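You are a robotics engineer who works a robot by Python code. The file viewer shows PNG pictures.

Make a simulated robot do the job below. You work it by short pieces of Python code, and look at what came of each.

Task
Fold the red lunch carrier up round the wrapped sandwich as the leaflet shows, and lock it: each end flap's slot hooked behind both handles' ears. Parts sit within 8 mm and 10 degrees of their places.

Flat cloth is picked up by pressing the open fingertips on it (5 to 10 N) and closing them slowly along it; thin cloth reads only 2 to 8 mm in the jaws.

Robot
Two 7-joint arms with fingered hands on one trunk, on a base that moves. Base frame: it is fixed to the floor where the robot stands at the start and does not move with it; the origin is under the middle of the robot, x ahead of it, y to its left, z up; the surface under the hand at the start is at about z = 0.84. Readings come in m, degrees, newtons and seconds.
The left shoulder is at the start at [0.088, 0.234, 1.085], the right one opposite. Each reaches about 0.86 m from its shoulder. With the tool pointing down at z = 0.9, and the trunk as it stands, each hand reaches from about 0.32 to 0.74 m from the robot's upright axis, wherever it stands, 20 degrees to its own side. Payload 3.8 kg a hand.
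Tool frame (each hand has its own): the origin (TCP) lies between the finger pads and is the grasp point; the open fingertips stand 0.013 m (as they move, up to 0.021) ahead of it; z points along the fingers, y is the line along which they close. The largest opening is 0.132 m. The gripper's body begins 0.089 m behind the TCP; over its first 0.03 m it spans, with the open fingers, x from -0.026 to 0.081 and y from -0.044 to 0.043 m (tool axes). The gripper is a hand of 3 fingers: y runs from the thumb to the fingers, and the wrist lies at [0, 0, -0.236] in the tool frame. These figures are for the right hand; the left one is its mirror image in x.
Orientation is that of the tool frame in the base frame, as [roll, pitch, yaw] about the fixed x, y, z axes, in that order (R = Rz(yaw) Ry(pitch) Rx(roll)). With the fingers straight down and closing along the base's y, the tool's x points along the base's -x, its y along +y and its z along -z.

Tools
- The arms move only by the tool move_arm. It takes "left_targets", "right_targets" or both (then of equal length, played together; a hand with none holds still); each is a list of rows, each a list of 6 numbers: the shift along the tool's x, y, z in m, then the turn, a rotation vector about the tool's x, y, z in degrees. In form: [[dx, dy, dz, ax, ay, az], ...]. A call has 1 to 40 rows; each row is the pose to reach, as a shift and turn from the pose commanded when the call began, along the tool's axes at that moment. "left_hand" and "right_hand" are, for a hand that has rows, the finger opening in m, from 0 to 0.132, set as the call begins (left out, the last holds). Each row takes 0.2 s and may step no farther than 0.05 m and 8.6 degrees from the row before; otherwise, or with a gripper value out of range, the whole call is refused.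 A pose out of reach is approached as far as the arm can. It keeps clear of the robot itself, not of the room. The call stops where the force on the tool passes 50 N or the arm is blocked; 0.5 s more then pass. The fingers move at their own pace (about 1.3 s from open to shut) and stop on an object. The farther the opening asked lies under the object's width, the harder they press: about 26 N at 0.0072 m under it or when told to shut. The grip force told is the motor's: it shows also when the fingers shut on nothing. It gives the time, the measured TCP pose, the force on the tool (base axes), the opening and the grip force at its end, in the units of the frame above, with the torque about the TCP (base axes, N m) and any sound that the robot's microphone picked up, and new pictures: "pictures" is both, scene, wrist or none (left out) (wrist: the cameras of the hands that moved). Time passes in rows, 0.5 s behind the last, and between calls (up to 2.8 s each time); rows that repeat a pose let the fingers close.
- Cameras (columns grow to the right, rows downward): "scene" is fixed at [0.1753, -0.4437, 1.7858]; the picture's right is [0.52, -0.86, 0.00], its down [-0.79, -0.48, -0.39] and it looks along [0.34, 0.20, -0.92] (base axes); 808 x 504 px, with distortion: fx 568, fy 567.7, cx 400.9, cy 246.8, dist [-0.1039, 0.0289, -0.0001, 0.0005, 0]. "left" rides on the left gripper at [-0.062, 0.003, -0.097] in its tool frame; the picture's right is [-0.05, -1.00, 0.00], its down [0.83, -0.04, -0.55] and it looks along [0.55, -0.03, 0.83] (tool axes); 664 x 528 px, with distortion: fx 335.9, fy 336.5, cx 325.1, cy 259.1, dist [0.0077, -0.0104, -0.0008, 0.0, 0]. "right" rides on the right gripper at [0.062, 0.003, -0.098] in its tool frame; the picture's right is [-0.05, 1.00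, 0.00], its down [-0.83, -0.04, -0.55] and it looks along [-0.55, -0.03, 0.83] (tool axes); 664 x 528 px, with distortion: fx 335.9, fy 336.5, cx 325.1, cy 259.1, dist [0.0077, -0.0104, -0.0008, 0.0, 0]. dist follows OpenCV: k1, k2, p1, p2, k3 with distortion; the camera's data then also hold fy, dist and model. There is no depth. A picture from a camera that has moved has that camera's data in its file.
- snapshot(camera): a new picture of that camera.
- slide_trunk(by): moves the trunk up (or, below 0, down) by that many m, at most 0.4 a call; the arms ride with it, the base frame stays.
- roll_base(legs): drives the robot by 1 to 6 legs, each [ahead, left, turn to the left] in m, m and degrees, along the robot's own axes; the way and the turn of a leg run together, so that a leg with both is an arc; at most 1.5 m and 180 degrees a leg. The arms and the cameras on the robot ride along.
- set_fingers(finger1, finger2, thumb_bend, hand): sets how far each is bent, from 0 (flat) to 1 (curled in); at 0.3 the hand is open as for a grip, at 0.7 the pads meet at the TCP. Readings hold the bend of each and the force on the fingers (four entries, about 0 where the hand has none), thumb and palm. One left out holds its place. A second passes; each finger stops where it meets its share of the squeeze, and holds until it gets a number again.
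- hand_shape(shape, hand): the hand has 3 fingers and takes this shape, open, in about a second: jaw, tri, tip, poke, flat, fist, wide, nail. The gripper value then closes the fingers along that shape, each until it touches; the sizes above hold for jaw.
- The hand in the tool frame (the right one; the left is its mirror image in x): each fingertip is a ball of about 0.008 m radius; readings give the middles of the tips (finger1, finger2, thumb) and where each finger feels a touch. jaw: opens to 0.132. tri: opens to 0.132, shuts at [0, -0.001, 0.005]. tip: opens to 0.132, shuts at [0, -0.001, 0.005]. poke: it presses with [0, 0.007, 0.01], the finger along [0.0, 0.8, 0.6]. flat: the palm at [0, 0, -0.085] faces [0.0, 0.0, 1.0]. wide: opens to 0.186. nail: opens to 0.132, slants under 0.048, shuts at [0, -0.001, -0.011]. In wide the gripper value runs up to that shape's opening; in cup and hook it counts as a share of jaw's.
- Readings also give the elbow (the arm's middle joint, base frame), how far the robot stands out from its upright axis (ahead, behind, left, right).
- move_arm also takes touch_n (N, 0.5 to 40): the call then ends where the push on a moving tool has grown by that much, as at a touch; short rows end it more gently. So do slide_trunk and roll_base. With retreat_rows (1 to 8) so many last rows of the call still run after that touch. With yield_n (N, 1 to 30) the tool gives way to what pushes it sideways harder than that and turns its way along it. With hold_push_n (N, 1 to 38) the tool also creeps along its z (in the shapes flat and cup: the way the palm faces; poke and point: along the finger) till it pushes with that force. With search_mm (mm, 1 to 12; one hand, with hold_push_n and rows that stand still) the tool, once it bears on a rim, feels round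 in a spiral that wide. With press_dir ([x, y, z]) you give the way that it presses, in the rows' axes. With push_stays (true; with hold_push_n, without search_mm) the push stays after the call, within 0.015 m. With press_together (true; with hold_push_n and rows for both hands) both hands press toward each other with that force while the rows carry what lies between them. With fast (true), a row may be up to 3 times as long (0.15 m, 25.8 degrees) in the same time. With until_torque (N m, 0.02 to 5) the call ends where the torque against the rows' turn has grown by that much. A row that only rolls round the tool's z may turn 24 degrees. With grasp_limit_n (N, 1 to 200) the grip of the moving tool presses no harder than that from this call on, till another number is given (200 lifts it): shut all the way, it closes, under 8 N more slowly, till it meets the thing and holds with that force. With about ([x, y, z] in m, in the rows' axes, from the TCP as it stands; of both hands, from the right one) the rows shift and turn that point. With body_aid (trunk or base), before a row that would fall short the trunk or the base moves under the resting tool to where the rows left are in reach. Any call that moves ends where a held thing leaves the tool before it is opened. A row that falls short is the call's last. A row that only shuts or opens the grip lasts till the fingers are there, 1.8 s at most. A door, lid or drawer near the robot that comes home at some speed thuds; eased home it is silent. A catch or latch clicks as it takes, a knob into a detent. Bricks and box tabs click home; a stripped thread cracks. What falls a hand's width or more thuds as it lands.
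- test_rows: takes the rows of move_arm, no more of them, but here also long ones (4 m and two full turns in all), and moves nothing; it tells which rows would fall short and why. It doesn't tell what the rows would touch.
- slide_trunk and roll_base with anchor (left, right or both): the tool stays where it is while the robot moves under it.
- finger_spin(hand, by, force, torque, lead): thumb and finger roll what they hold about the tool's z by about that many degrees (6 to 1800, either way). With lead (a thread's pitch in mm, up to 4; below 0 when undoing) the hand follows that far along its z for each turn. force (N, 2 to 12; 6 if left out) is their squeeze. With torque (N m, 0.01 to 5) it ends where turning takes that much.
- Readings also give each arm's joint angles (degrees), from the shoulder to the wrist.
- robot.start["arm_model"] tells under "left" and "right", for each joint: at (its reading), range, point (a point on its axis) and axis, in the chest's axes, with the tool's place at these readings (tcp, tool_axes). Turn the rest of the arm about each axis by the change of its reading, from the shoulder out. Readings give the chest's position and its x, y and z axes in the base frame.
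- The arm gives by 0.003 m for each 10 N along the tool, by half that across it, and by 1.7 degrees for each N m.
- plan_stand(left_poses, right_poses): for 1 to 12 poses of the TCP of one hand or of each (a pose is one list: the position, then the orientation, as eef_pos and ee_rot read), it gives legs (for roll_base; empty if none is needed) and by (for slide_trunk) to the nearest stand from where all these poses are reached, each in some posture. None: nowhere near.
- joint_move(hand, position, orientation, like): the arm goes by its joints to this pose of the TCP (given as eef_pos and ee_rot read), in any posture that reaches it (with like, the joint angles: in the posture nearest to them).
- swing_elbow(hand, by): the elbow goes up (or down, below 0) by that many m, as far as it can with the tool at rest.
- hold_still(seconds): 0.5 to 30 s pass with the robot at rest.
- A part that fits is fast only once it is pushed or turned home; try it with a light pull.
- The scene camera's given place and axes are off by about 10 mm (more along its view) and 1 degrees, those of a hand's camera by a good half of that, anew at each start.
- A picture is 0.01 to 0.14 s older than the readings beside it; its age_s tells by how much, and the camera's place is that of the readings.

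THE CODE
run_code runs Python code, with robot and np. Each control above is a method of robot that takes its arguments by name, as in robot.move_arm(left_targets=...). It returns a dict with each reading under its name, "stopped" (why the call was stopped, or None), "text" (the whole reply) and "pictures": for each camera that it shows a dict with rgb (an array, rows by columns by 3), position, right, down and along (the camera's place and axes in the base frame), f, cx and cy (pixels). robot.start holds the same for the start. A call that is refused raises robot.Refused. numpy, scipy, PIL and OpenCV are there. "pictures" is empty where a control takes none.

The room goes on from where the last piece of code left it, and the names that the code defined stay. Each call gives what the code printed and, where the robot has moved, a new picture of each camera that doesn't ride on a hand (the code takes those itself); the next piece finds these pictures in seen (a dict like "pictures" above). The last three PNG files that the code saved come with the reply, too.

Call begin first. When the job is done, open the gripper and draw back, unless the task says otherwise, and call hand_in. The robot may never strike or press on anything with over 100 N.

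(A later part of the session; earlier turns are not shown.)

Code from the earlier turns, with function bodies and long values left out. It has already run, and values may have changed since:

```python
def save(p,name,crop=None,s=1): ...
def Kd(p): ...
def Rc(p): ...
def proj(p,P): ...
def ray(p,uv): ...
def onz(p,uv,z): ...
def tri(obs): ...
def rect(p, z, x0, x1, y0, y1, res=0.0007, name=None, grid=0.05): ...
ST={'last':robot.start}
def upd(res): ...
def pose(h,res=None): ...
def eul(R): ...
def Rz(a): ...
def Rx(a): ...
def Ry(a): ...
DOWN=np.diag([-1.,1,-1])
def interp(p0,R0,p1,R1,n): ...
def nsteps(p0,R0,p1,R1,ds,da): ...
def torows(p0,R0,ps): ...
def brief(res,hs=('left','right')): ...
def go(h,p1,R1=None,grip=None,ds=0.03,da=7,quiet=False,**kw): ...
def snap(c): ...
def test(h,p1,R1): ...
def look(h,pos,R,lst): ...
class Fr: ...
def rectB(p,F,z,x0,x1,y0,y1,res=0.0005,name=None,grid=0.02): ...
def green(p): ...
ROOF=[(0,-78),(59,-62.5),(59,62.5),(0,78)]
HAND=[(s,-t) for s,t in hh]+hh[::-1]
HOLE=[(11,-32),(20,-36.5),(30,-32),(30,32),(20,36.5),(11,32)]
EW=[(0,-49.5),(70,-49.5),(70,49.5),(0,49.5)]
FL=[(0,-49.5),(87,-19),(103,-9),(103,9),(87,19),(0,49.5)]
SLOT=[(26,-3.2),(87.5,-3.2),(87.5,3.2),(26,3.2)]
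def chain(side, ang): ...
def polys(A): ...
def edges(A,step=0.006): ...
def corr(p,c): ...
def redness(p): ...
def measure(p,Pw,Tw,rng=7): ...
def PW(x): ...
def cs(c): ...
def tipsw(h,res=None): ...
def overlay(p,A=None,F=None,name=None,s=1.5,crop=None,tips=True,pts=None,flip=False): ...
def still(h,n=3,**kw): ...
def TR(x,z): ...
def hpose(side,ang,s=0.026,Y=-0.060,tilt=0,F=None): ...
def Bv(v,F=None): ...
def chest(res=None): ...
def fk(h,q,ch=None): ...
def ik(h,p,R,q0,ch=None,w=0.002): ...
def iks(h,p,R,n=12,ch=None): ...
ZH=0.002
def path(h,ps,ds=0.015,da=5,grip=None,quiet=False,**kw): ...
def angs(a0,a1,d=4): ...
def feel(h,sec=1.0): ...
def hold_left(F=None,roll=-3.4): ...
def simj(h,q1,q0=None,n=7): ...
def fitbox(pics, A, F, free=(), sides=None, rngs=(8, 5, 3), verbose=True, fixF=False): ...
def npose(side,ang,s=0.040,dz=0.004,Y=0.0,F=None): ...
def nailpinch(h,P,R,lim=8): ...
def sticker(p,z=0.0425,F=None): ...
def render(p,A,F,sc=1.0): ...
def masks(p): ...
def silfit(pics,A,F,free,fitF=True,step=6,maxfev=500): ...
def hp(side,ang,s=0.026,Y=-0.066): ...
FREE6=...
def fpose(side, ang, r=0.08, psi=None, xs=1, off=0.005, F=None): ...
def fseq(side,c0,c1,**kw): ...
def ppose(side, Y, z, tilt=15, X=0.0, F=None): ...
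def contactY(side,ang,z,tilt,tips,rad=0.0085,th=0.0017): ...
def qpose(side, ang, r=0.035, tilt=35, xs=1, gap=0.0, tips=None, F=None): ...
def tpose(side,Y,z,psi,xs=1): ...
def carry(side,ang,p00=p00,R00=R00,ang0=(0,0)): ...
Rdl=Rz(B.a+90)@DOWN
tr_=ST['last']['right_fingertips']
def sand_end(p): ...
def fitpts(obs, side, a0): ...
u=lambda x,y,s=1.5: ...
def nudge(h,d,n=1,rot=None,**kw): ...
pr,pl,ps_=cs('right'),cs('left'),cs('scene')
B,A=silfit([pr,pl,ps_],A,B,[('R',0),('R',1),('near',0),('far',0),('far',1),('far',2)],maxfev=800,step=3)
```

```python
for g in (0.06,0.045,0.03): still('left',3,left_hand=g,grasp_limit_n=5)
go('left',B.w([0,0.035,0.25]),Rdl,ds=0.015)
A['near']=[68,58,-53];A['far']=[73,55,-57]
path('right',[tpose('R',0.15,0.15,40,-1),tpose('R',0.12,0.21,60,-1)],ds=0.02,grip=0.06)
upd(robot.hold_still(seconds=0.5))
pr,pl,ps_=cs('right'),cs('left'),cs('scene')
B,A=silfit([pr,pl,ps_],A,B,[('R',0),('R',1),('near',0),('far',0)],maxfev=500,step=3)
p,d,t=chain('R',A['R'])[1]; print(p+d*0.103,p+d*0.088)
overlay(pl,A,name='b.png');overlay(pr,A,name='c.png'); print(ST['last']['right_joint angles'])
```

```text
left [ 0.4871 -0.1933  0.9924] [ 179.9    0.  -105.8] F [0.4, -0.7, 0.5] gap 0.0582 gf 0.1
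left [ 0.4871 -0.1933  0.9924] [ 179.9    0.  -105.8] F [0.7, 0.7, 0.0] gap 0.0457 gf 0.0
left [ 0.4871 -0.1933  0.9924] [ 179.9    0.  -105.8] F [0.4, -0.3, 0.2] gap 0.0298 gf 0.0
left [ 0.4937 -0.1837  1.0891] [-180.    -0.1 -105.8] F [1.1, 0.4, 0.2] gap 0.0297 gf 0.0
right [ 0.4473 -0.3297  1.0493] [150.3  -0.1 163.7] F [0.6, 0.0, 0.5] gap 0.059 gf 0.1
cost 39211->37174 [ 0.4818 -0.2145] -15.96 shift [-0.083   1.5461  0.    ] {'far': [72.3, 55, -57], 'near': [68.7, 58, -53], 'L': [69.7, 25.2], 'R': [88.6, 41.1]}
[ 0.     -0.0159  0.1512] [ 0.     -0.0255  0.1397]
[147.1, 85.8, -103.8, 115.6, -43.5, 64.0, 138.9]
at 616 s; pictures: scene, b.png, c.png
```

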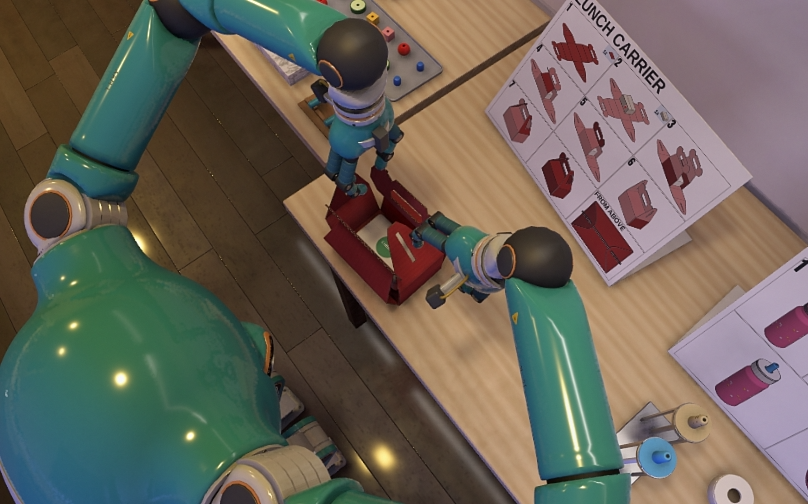

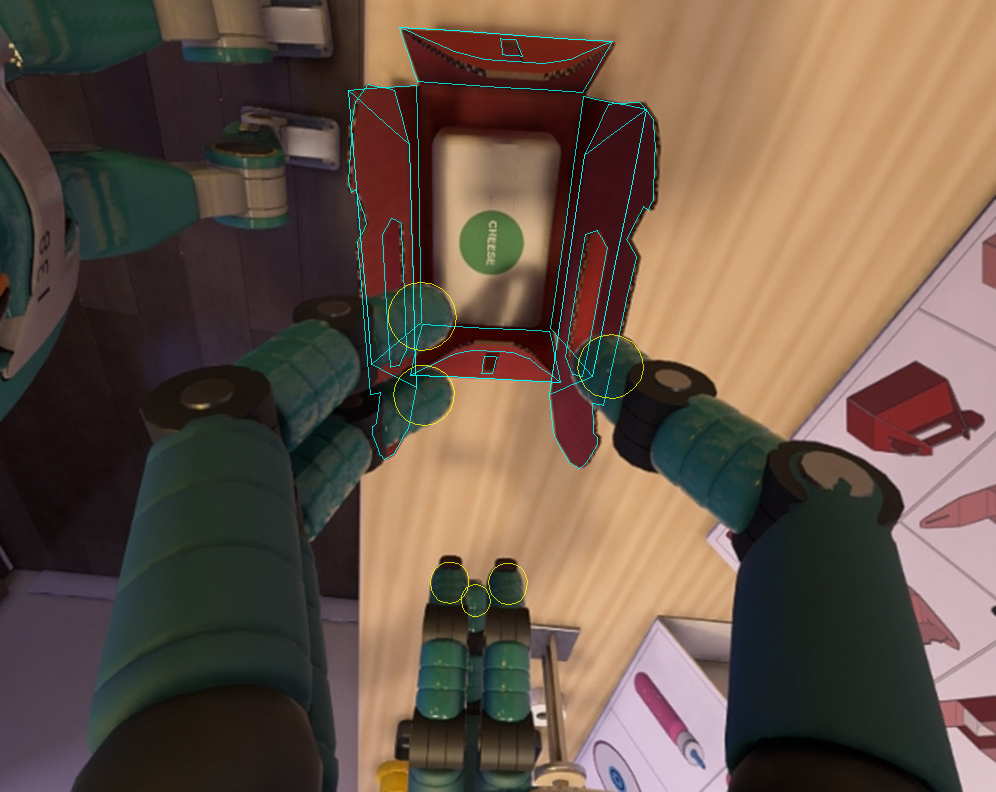

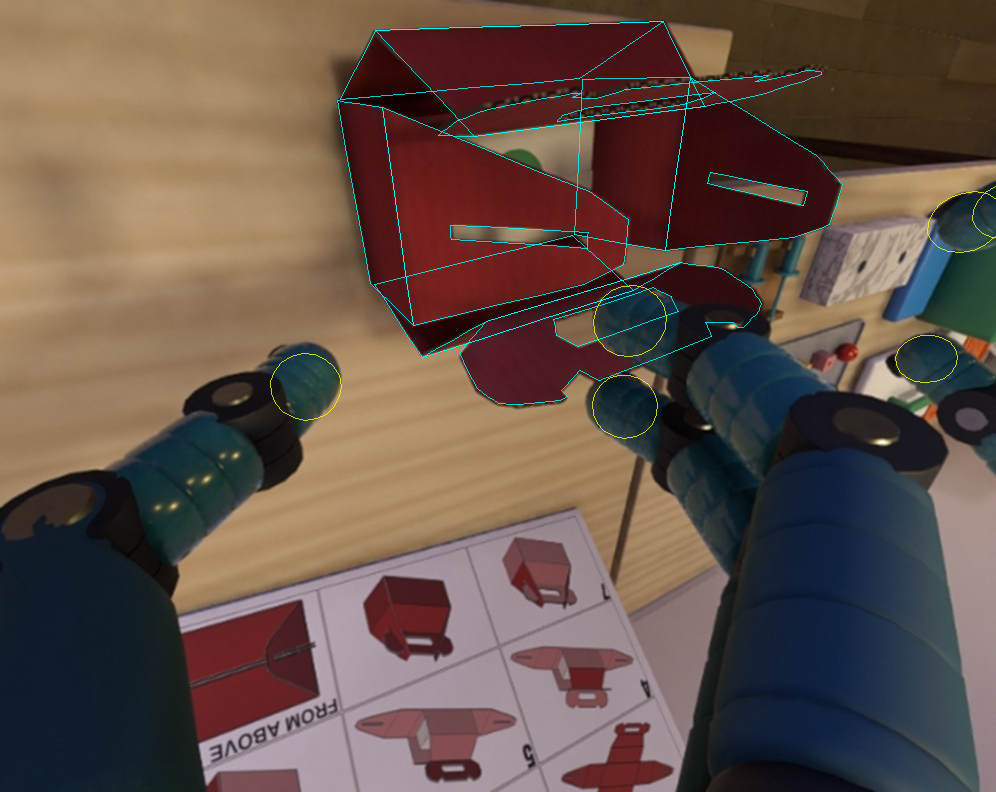

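```python
go('left',B.w([0,0.085,0.27]),Rdl,ds=0.02,grip=0.132)
def hookpose(side,Yf,zf,psi,xs):
    h='left' if side=='L' else 'right'
    p,R=tpose(side,0,0,psi,xs); ft=np.array(ST['last'][h+'_fingertips'])[:2].mean(0); ft[0]=0
    return B.w([0,Yf,zf])-R@ft,R
r=path('right',[hookpose('R',0.002,0.20,70,-1),hookpose('R',0.002,0.136,72,-1)],ds=0.01,touch_n=4); print(B.l(tipsw('right')),ST['last']['right_joint angles'])
r=path('right',[hookpose('R',-0.02,0.136,70,-1),hookpose('R',-0.053,0.145,66,-1),hookpose('R',-0.092,0.148,60,-1),hookpose('R',-0.108,0.146,55,-1)],ds=0.007,touch_n=4); print(B.l(tipsw('right')))
A['R']=[63,22]
go('left',B.w([0,0.012,0.20]),Rdl,ds=0.02); upd(robot.hold_still(seconds=0.5))
pr,pl,ps_=cs('right'),cs('left'),cs('scene')
B,A=silfit([pr,pl,ps_],A,B,[('R',0),('R',1),('near',0),('far',0)],maxfev=500,step=3)
overlay(pl,A,name='b.png');overlay(pr,A,name='c.png')
```

```text
left [ 0.5047 -0.1329  1.1119] [-179.9   -0.1 -105.7] F [-0.9, 0.1, -0.6] gap 0.1201 gf 0.1
right [ 0.4717 -0.2483  0.9696] [162.2  -0.1 164.1] F [0.6, -0.3, -0.6] gap 0.059 gf 0.1
[[-0.0126  0.002   0.1364]
 [ 0.0114  0.0036  0.1365]
 [ 0.0003 -0.0711  0.1146]] [147.9, 63.3, -109.9, 116.0, -54.3, 53.7, 155.7]
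right [ 0.4416 -0.3536  0.9685] [144.9   0.  164.1] F [0.8, -0.8, 0.9] gap 0.059 gf 0.1
[[-0.0126 -0.1112  0.1461]
 [ 0.0114 -0.1098  0.1466]
 [ 0.0004 -0.1746  0.1035]]
left [ 0.4854 -0.2008  1.0391] [-180.     0.  -105.8] F [0.1, -0.6, -0.6] gap 0.1302 gf 0.0
cost 43287->38995 [ 0.4816 -0.2142] -15.93 shift [-0.2448  0.1866  0.    ] {'far': [72.3, 55, -57], 'near': [68.6, 58, -53], 'L': [69.7, 25.2], 'R': [54.6, 35.3]}
at 631 s; pictures: scene, b.png, c.png
```

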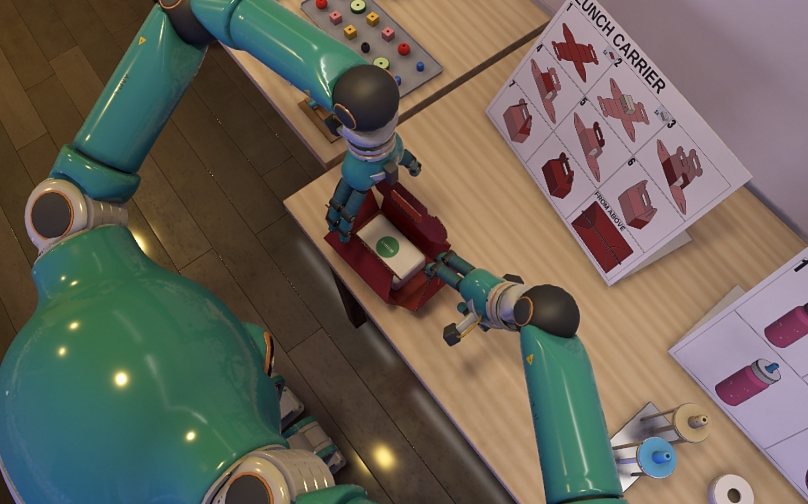

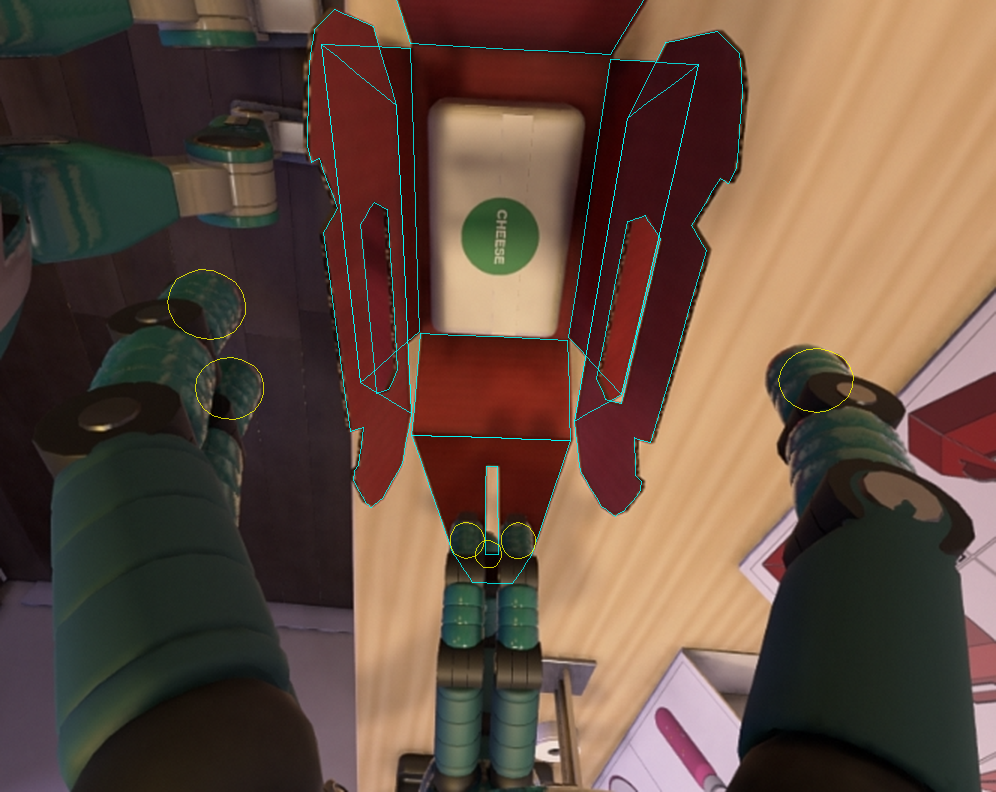

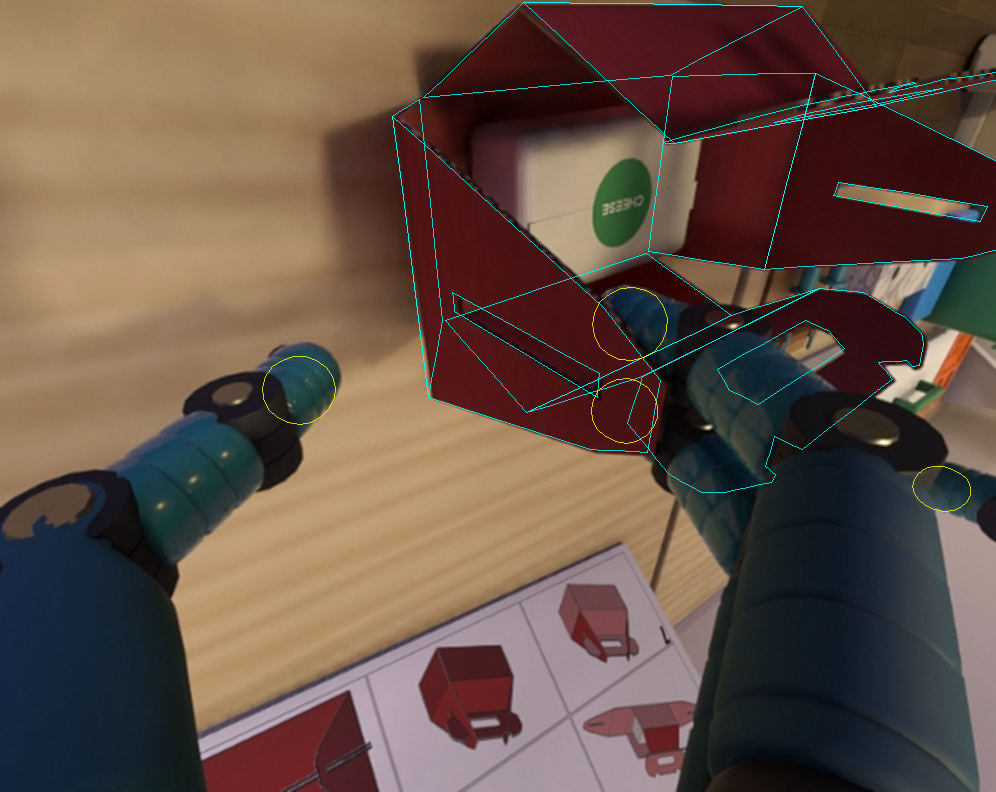

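```python
Rdl=Rz(B.a+90)@DOWN
go('left',B.w([0,0.010,0.156]),Rdl,ds=0.01,touch_n=3)
for g,z in ((0.09,0.156),(0.06,0.154),(0.035,0.151),(0.015,0.148)):
    p0,R0_=pose('left'); dz=z-B.l(p0)[2]
    res=upd(robot.move_arm(left_targets=[[0,0,-dz*t,0,0,0] for t in(.25,.5,.75,1,1)],left_hand=g,grasp_limit_n=7))
res=still('left',6,left_hand=0.0); res=still('left',3,grasp_limit_n=12); print(res['left_finger forces'],B.l(tipsw('left'))); feel('left')
A['near']=[89,58,-56];A['far']=[91,55,-57]
pr,pl,ps_=cs('right'),cs('left'),cs('scene')
B,A=silfit([pr,pl,ps_],A,B,FREE6,maxfev=700,step=3)
for s in('near','far'): p,d,t=chain(s,A[s])[2]; print(s,p,p+d*0.051)
overlay(pl,A,name='b.png');overlay(pr,A,name='c.png')
```

```text
left [ 0.4842 -0.2055  0.997 ] [ 179.8    0.1 -105.8] F [0.6, -0.3, -0.1] gap 0.1302 gf 0.0
left [ 0.4851 -0.2057  0.9862] [ 179.9    0.  -105.7] F [-0.3, -0.2, -0.8] gap 0.0085 gf 6.6
left [ 0.4851 -0.2057  0.9861] [ 179.9    0.  -105.8] F [-0.1, 0.0, 0.2] gap 0.0076 gf 12.3
[3.5, 3.4, 0.0, 0.1, 7.0, 0.0] [[-0.0076  0.0213  0.1421]
 [-0.0082 -0.0027  0.1427]
 [ 0.009   0.0097  0.1437]]
  feel left F(box) [ 0.32  0.71 -0.3 ] M [-0.014 -0.025 -0.02 ] [3.4, 3.4, 0.0, 0.0, 7.0, 0.1] tcp [0.0011 0.0092 0.1462]
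cost 41741->40687 [ 0.4818 -0.2141] -15.82 shift [0.1815 0.1743 0.    ] {'far': [91.6, 56.6, -56.1], 'near': [89.5, 57.0, -59.8], 'L': [69.7, 25.2], 'R': [54.6, 35.3]}
near [-0.0014  0.      0.1046] [-0.0043  0.      0.1555]
far [-0.0021  0.      0.1031] [-0.004  0.     0.154]
at 644 s; pictures: scene, b.png, c.png
```

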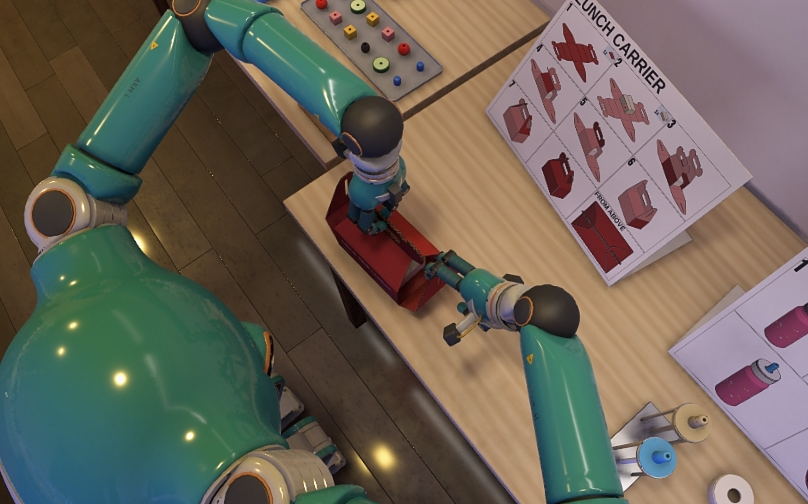

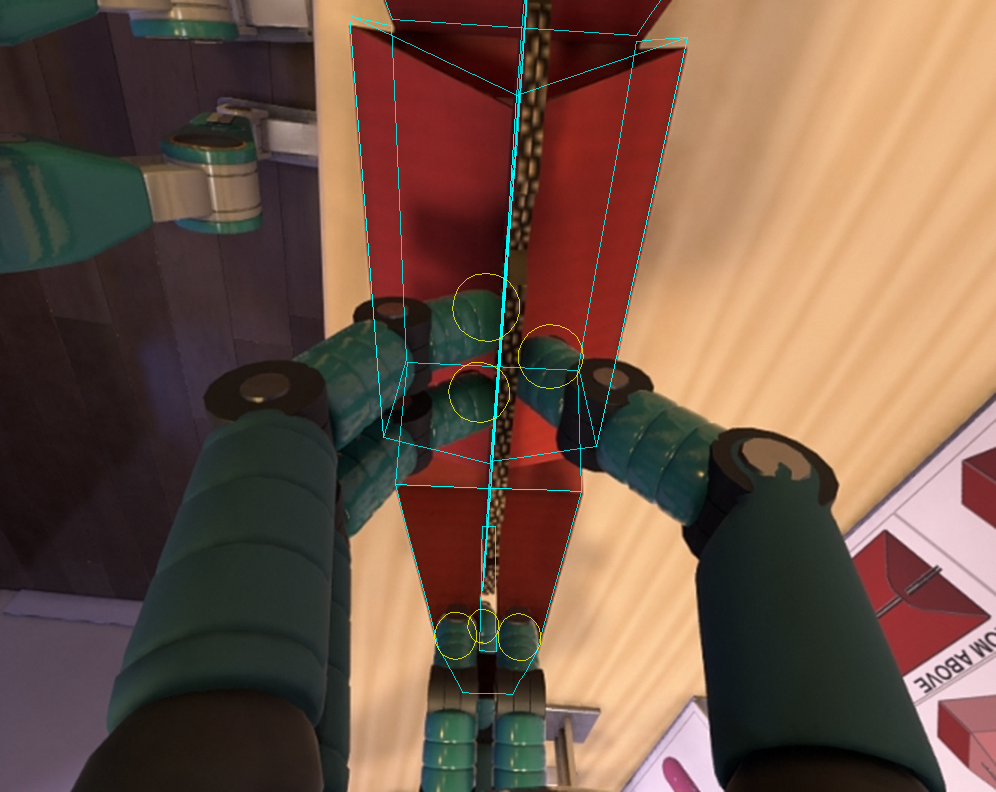

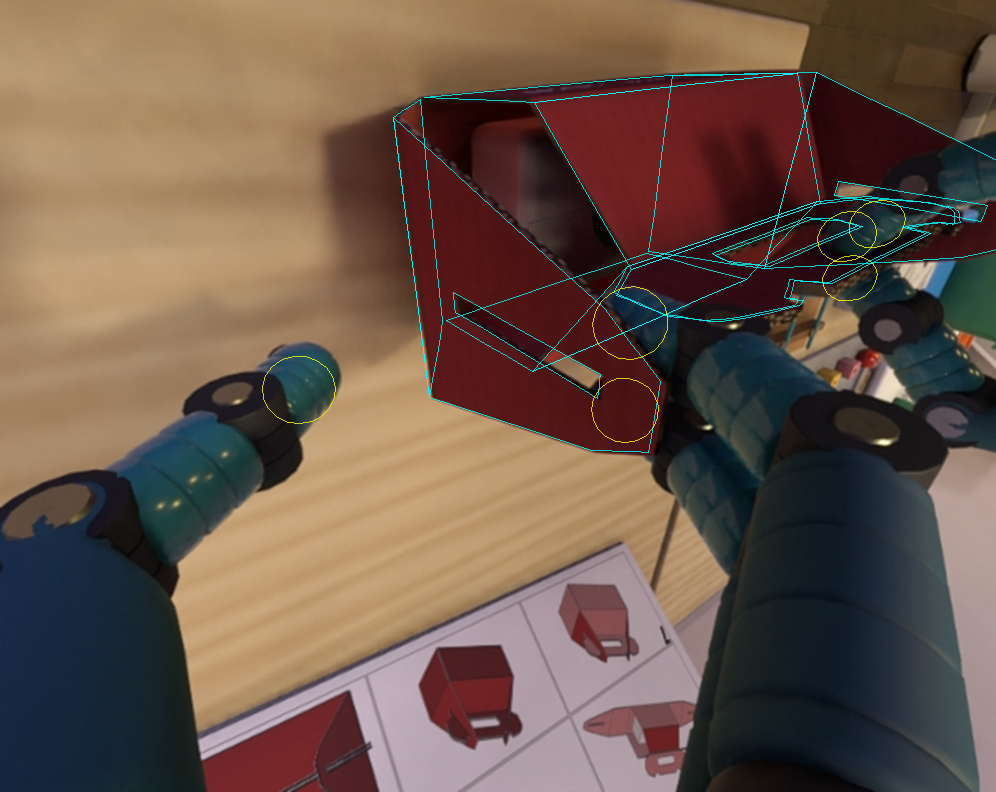

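```python
import inspect
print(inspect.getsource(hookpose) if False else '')
ps={c:cs(c) for c in ['scene','left','right']}
from PIL import Image
for c in ps:
    Image.fromarray(ps[c]['rgb']).resize((ps[c]['rgb'].shape[1]*2,ps[c]['rgb'].shape[0]*2),Image.LANCZOS).save(f'/tmp/v_{c}.png')
print(A, B.a)
for h in ['left','right']:
    print(h, B.l(pose(h)[0]))
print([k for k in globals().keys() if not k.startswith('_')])
```

```text
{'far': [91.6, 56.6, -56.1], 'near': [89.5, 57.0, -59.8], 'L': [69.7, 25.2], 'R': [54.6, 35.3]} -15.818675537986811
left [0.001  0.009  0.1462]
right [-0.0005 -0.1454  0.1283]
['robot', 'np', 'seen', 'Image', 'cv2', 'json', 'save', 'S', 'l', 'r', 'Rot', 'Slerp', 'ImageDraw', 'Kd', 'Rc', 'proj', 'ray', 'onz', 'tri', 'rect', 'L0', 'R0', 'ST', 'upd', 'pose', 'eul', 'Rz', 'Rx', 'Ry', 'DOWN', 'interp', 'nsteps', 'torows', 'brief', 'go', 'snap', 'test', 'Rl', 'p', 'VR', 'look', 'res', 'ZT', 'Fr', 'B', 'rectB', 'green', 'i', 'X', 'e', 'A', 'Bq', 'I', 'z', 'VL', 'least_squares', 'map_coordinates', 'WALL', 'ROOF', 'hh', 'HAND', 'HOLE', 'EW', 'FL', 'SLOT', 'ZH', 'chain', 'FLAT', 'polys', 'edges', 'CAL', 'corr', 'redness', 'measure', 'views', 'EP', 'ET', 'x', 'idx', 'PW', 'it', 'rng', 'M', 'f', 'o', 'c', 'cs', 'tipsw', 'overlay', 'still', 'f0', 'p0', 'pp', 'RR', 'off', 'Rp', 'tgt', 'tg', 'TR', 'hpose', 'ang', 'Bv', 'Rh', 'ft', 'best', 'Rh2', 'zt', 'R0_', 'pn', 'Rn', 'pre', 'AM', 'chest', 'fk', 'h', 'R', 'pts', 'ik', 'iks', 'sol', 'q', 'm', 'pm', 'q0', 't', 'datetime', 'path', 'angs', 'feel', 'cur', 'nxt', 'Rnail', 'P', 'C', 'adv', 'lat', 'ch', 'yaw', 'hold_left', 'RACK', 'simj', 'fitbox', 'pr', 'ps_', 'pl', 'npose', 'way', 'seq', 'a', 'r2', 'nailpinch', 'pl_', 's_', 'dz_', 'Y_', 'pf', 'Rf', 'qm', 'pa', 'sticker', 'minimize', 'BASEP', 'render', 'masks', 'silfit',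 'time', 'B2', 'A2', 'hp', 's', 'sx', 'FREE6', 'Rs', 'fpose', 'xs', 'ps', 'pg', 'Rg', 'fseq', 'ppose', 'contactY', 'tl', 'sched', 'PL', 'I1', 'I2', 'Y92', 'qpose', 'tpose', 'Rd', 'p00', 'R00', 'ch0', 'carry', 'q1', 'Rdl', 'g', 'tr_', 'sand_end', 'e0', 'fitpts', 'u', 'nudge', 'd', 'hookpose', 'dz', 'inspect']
at 644 s; pictures: v_scene.png, v_left.png, v_right.png
```

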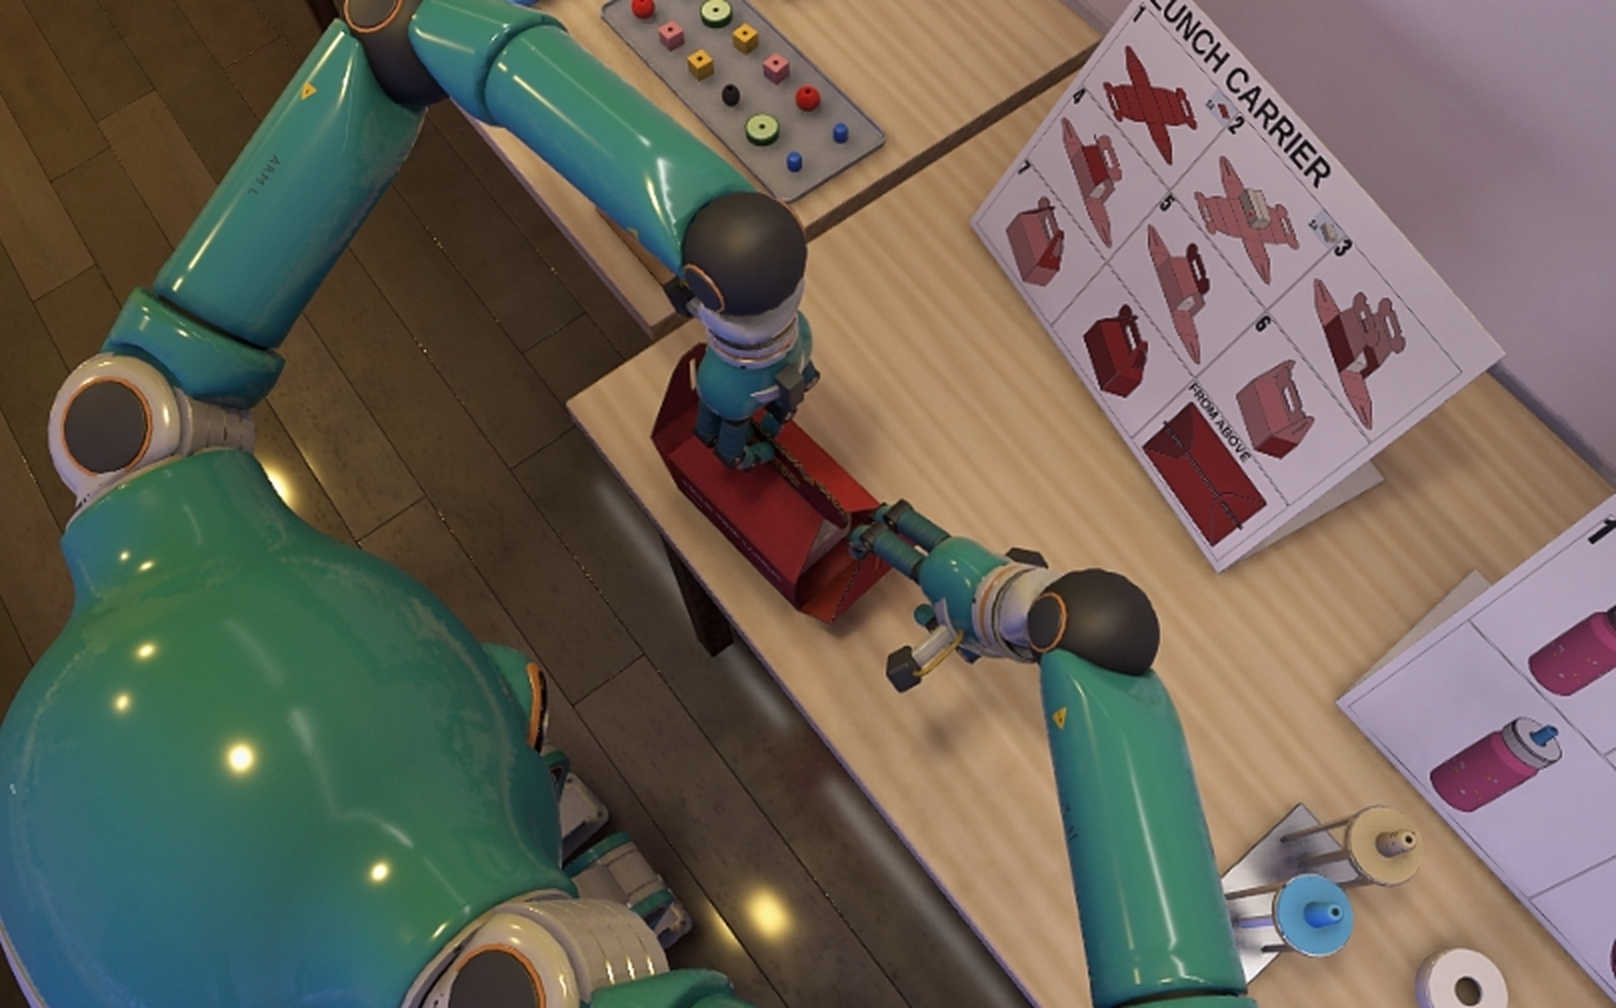

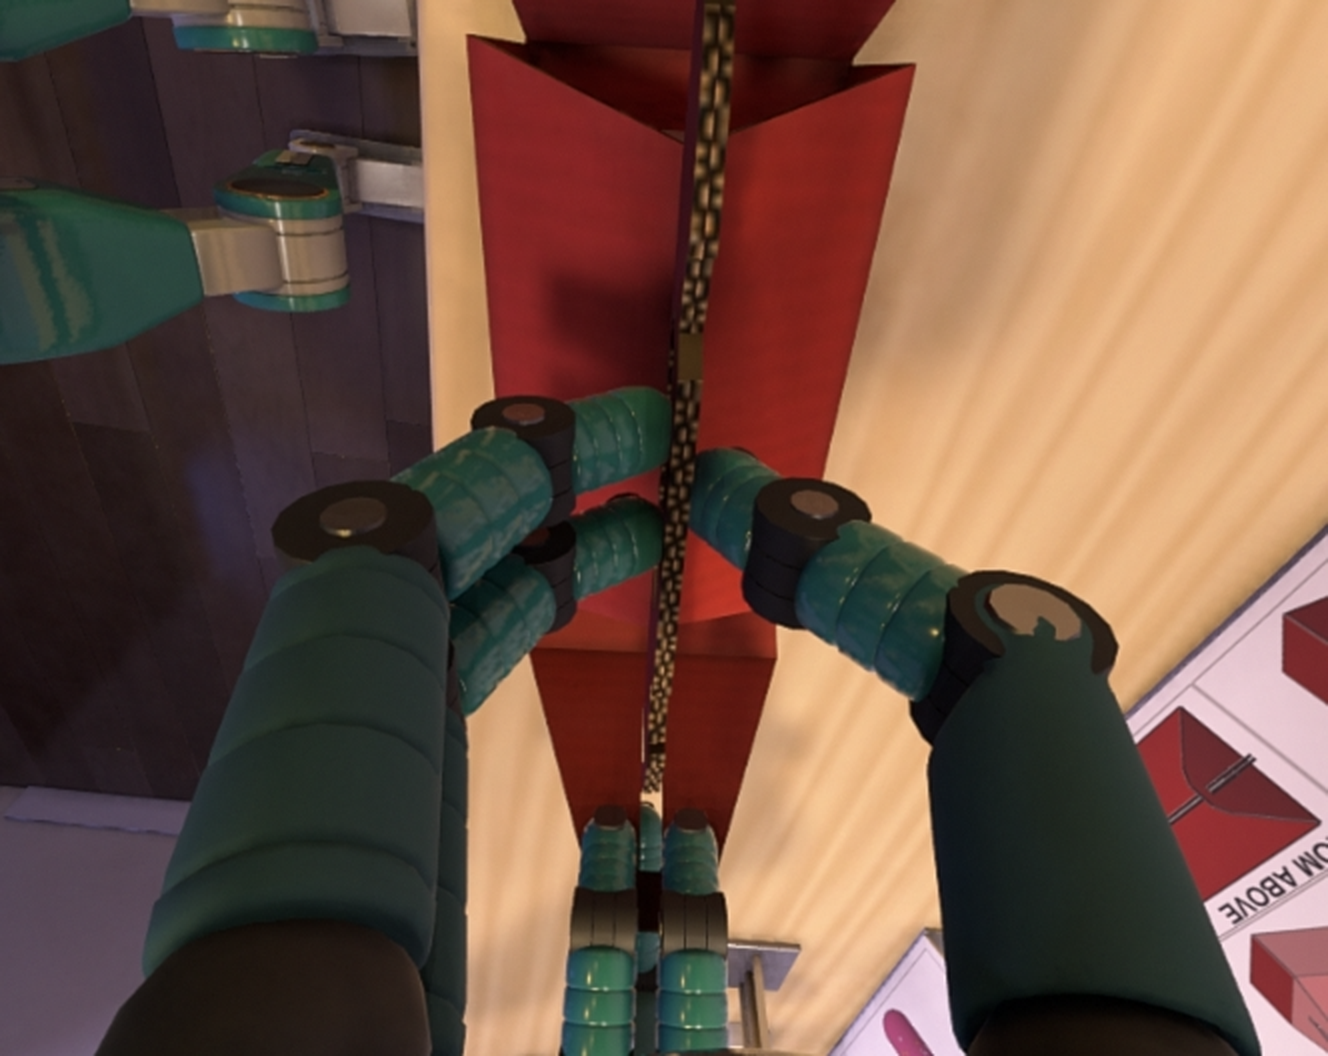

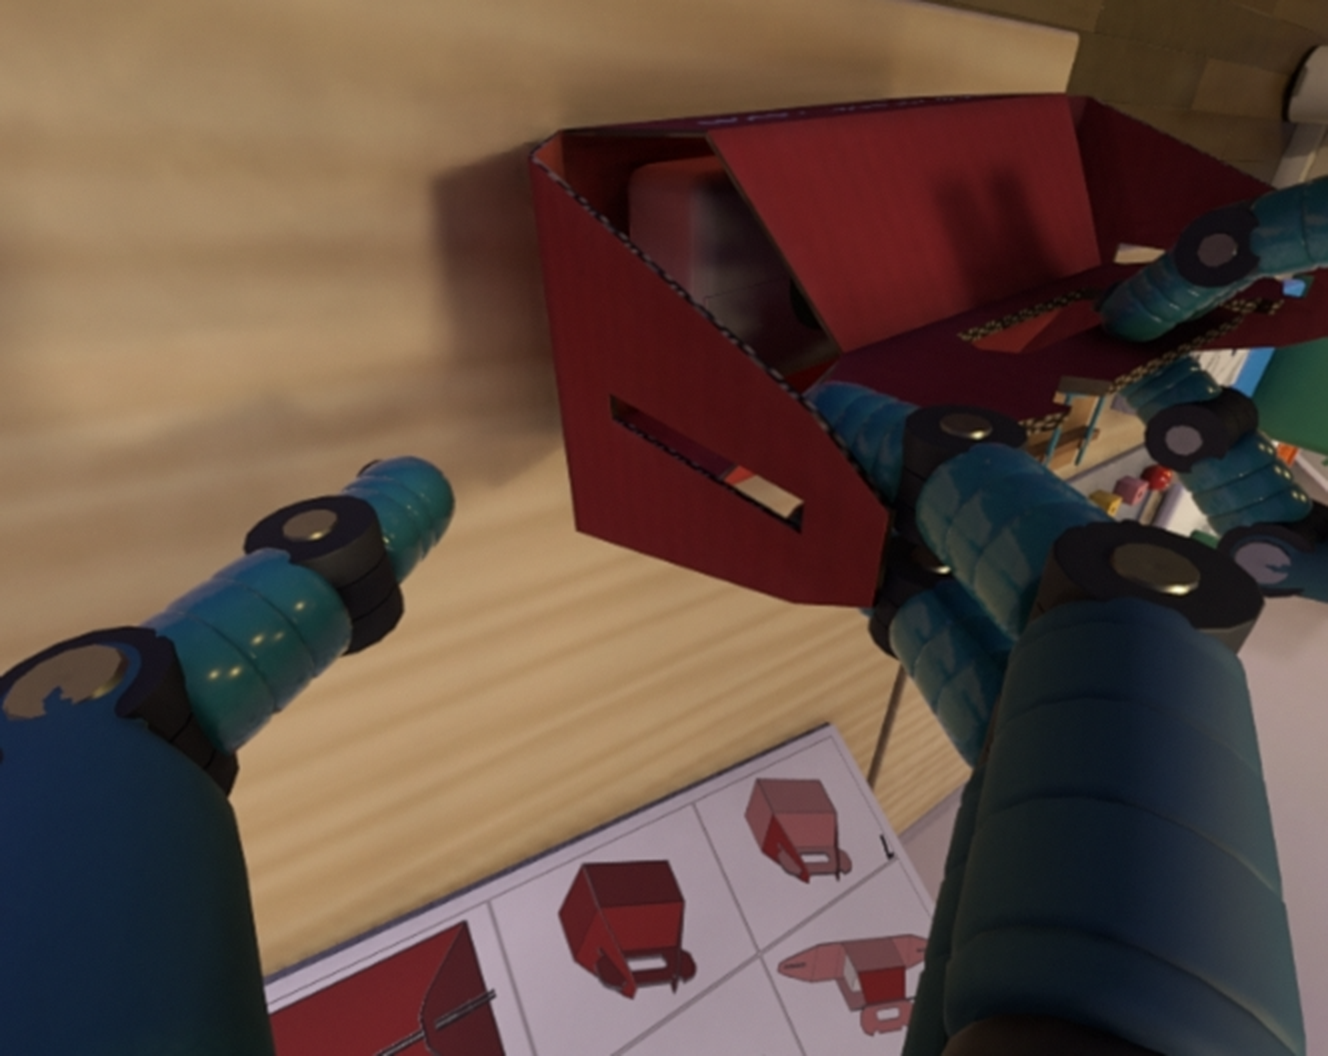

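```python
im=Image.fromarray(ps['left']['rgb']).crop((255,300,395,440)).resize((1120,1120),Image.BICUBIC); im.save('/tmp/z1.png')
print([np.round(B.l(t),4) for t in tipsw('right')])
print([np.round(B.l(t),4) for t in tipsw('left')])
print(chain('R',A['R']))
print(HAND, HOLE, SLOT, FL, EW, ROOF, ZH)
```

```text
[array([-0.0126, -0.1118,  0.1459]), array([ 0.0114, -0.1104,  0.1464]), array([ 0.0002, -0.1752,  0.1034])]
[array([-0.0076,  0.0211,  0.1422]), array([-0.0083, -0.0029,  0.1428]), array([0.009 , 0.0095, 0.1438])]
[(array([ 0.   , -0.08 ,  0.002]), array([ 0.    , -0.5793,  0.8151]), array([ 1.,  0., -0.])), (array([ 0.    , -0.1205,  0.0591]), array([ 0.    , -0.0017,  1.    ]), array([ 1.,  0., -0.]))]
[(0, -62.5), (12.5, -83), (33, -85.5), (43, -81), (47, -74), (52.5, -57), (51.5, -53), (48, -53.5), (42, -39.5), (50.5, -35), (50.5, 35), (42, 39.5), (48, 53.5), (51.5, 53), (52.5, 57), (47, 74), (43, 81), (33, 85.5), (12.5, 83), (0, 62.5)] [(11, -32), (20, -36.5), (30, -32), (30, 32), (20, 36.5), (11, 32)] [(26, -3.2), (87.5, -3.2), (87.5, 3.2), (26, 3.2)] [(0, -49.5), (87, -19), (103, -9), (103, 9), (87, 19), (0, 49.5)] [(0, -49.5), (70, -49.5), (70, 49.5), (0, 49.5)] [(0, -78), (59, -62.5), (59, 62.5), (0, 78)] 0.002
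at 644 s; pictures: z1.png
```

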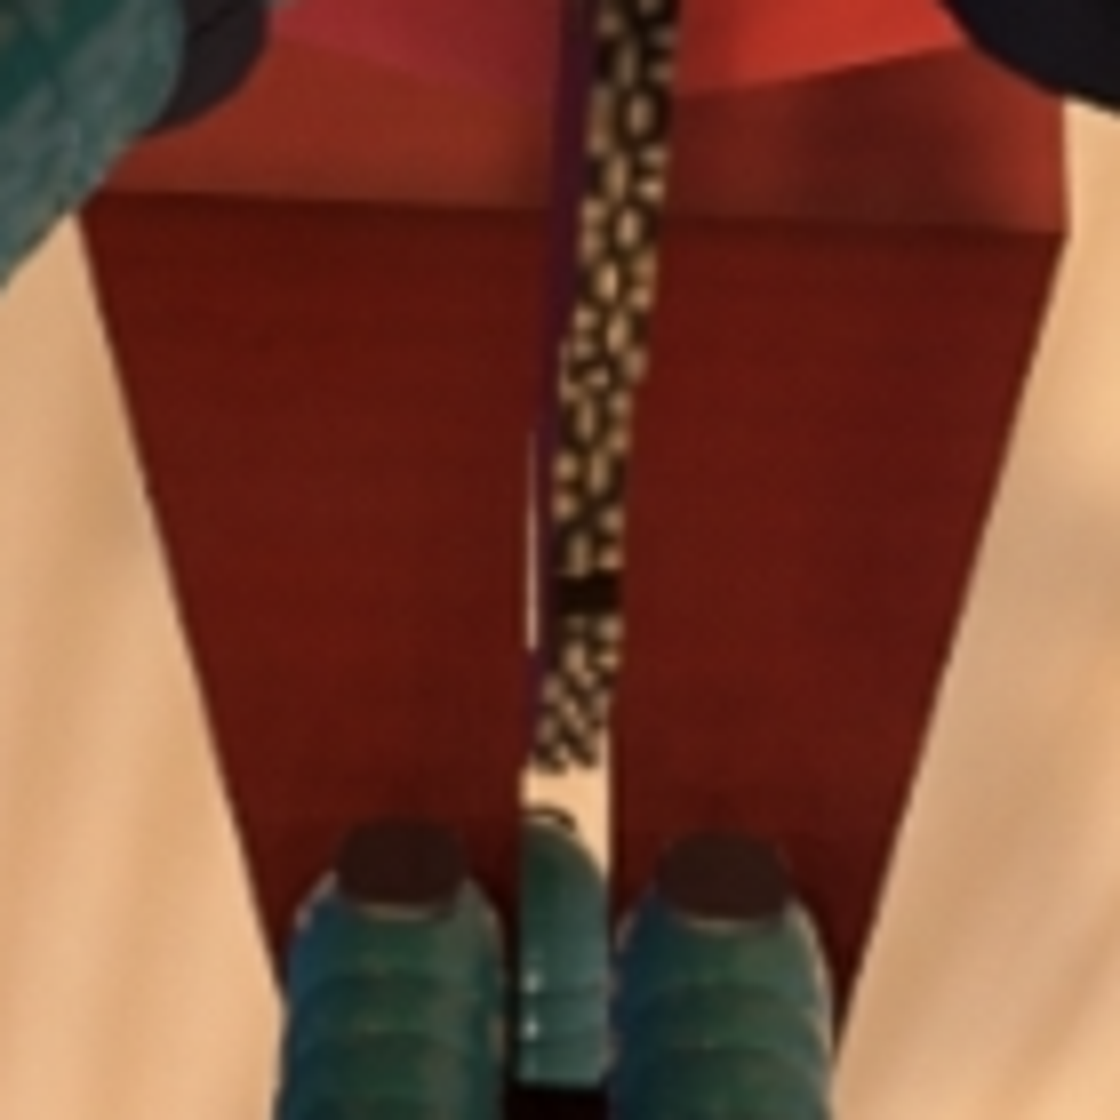

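```python
r=path('right',[hookpose('R',-0.098,0.149,57,-1),hookpose('R',-0.088,0.153,60,-1)],ds=0.004,da=2)
print([np.round(B.l(t),4) for t in tipsw('right')])
ps={c:cs(c) for c in ['left','right']}
Image.fromarray(ps['left']['rgb']).crop((225,260,425,460)).resize((1000,1000),Image.BICUBIC).save('/tmp/z1.png')
Image.fromarray(ps['right']['rgb']).resize((1328,1056),Image.LANCZOS).save('/tmp/z2.png')
```

```text
right [ 0.4468 -0.3315  0.976 ] [149.7   0.1 164.4] F [-0.8, 0.3, 0.0] gap 0.059 gf 0.1
[array([-0.014 , -0.0876,  0.1507]), array([ 0.01  , -0.086 ,  0.1512]), array([-0.0008, -0.1542,  0.1136])]
at 645 s; pictures: scene, z1.png, z2.png
```

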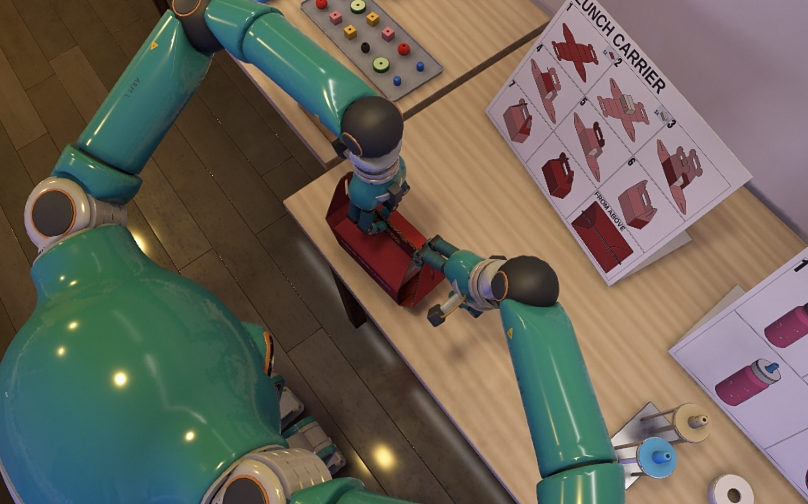

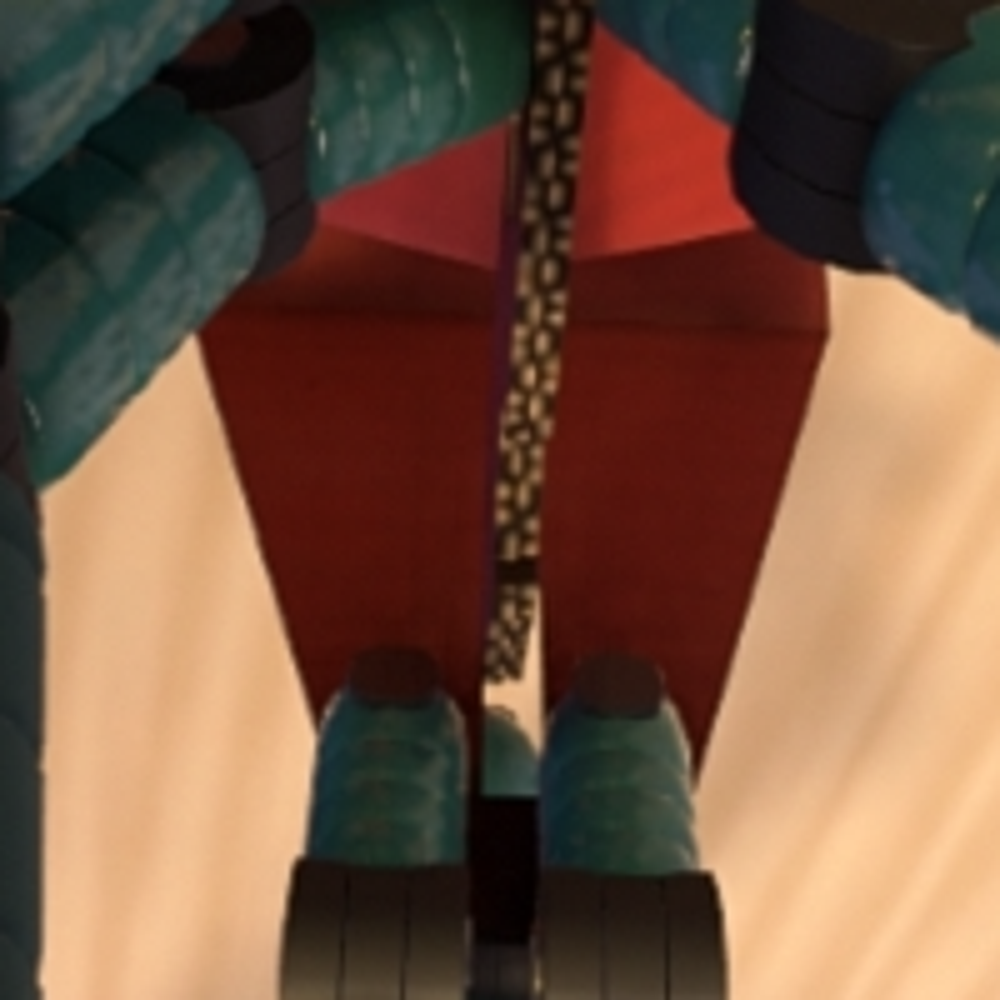

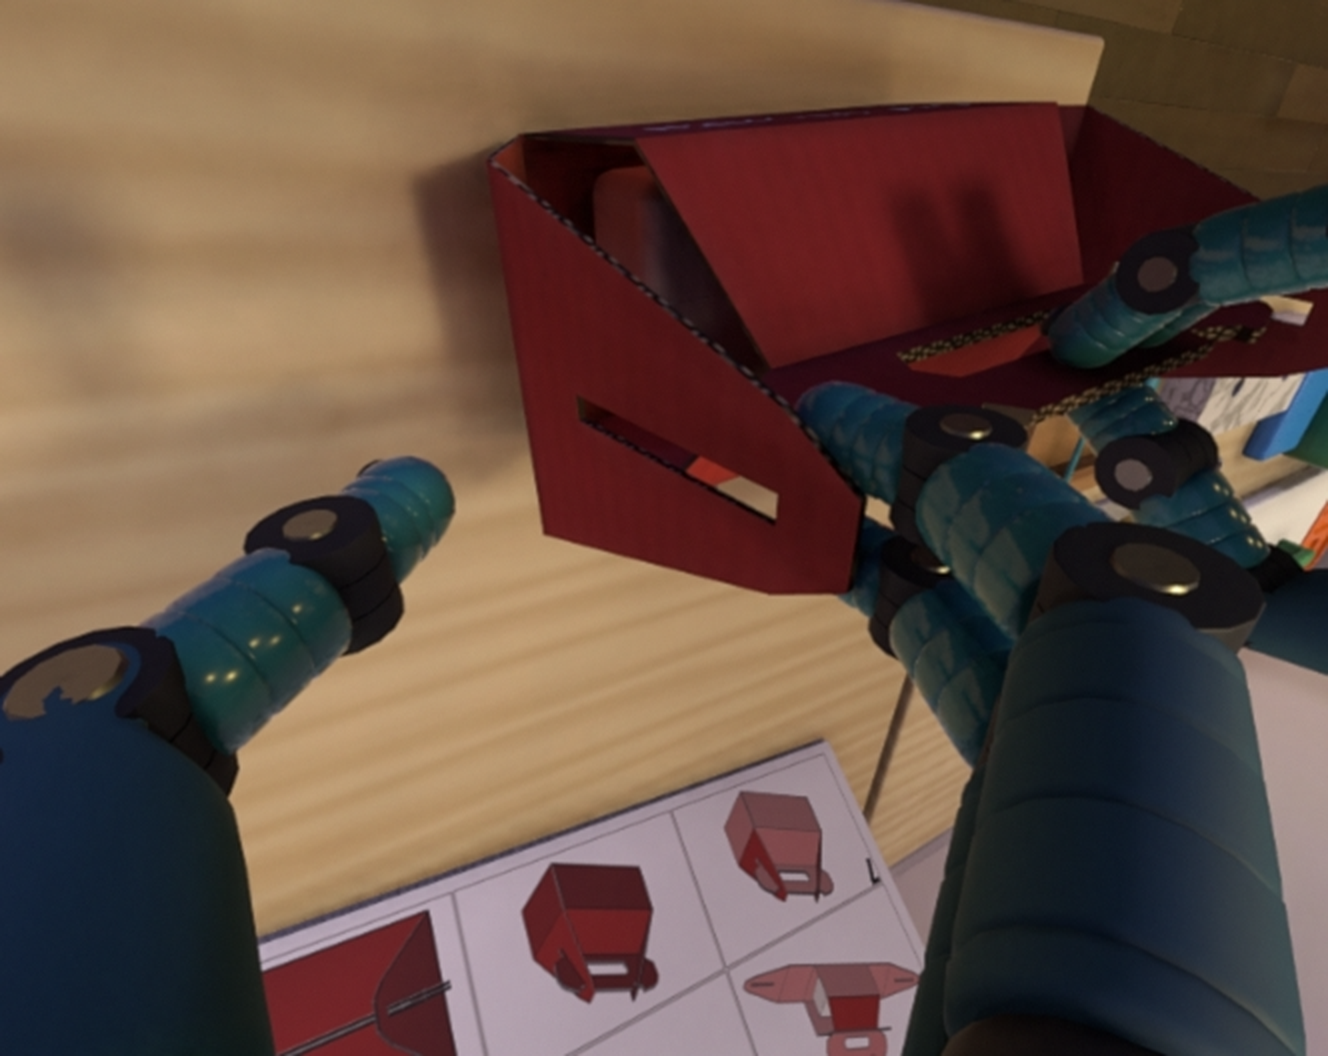

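```python
r=nudge('left',np.array([0.0008,0,0]),1)
r=path('right',[hookpose('R',-0.078,0.160,60,-1)],ds=0.003,da=2)
print([np.round(B.l(t),4) for t in tipsw('right')])
def two(crop=(225,260,425,460)):
    global ps
    ps={c:cs(c) for c in ['left','right']}
    Image.fromarray(ps['left']['rgb']).crop(crop).resize((1000,1000),Image.BICUBIC).save('/tmp/z1.png')
    Image.fromarray(ps['right']['rgb']).resize((1328,1056),Image.LANCZOS).save('/tmp/z2.png')
two()
```

```text
right [ 0.4531 -0.322   0.9858] [150.2  -0.2 164.4] F [0.2, -0.9, -0.3] gap 0.059 gf 0.0
[array([-0.0105, -0.0766,  0.1603]), array([ 0.0135, -0.075 ,  0.1606]), array([ 0.0025, -0.1436,  0.1237])]
at 647 s; pictures: scene, z1.png, z2.png
```

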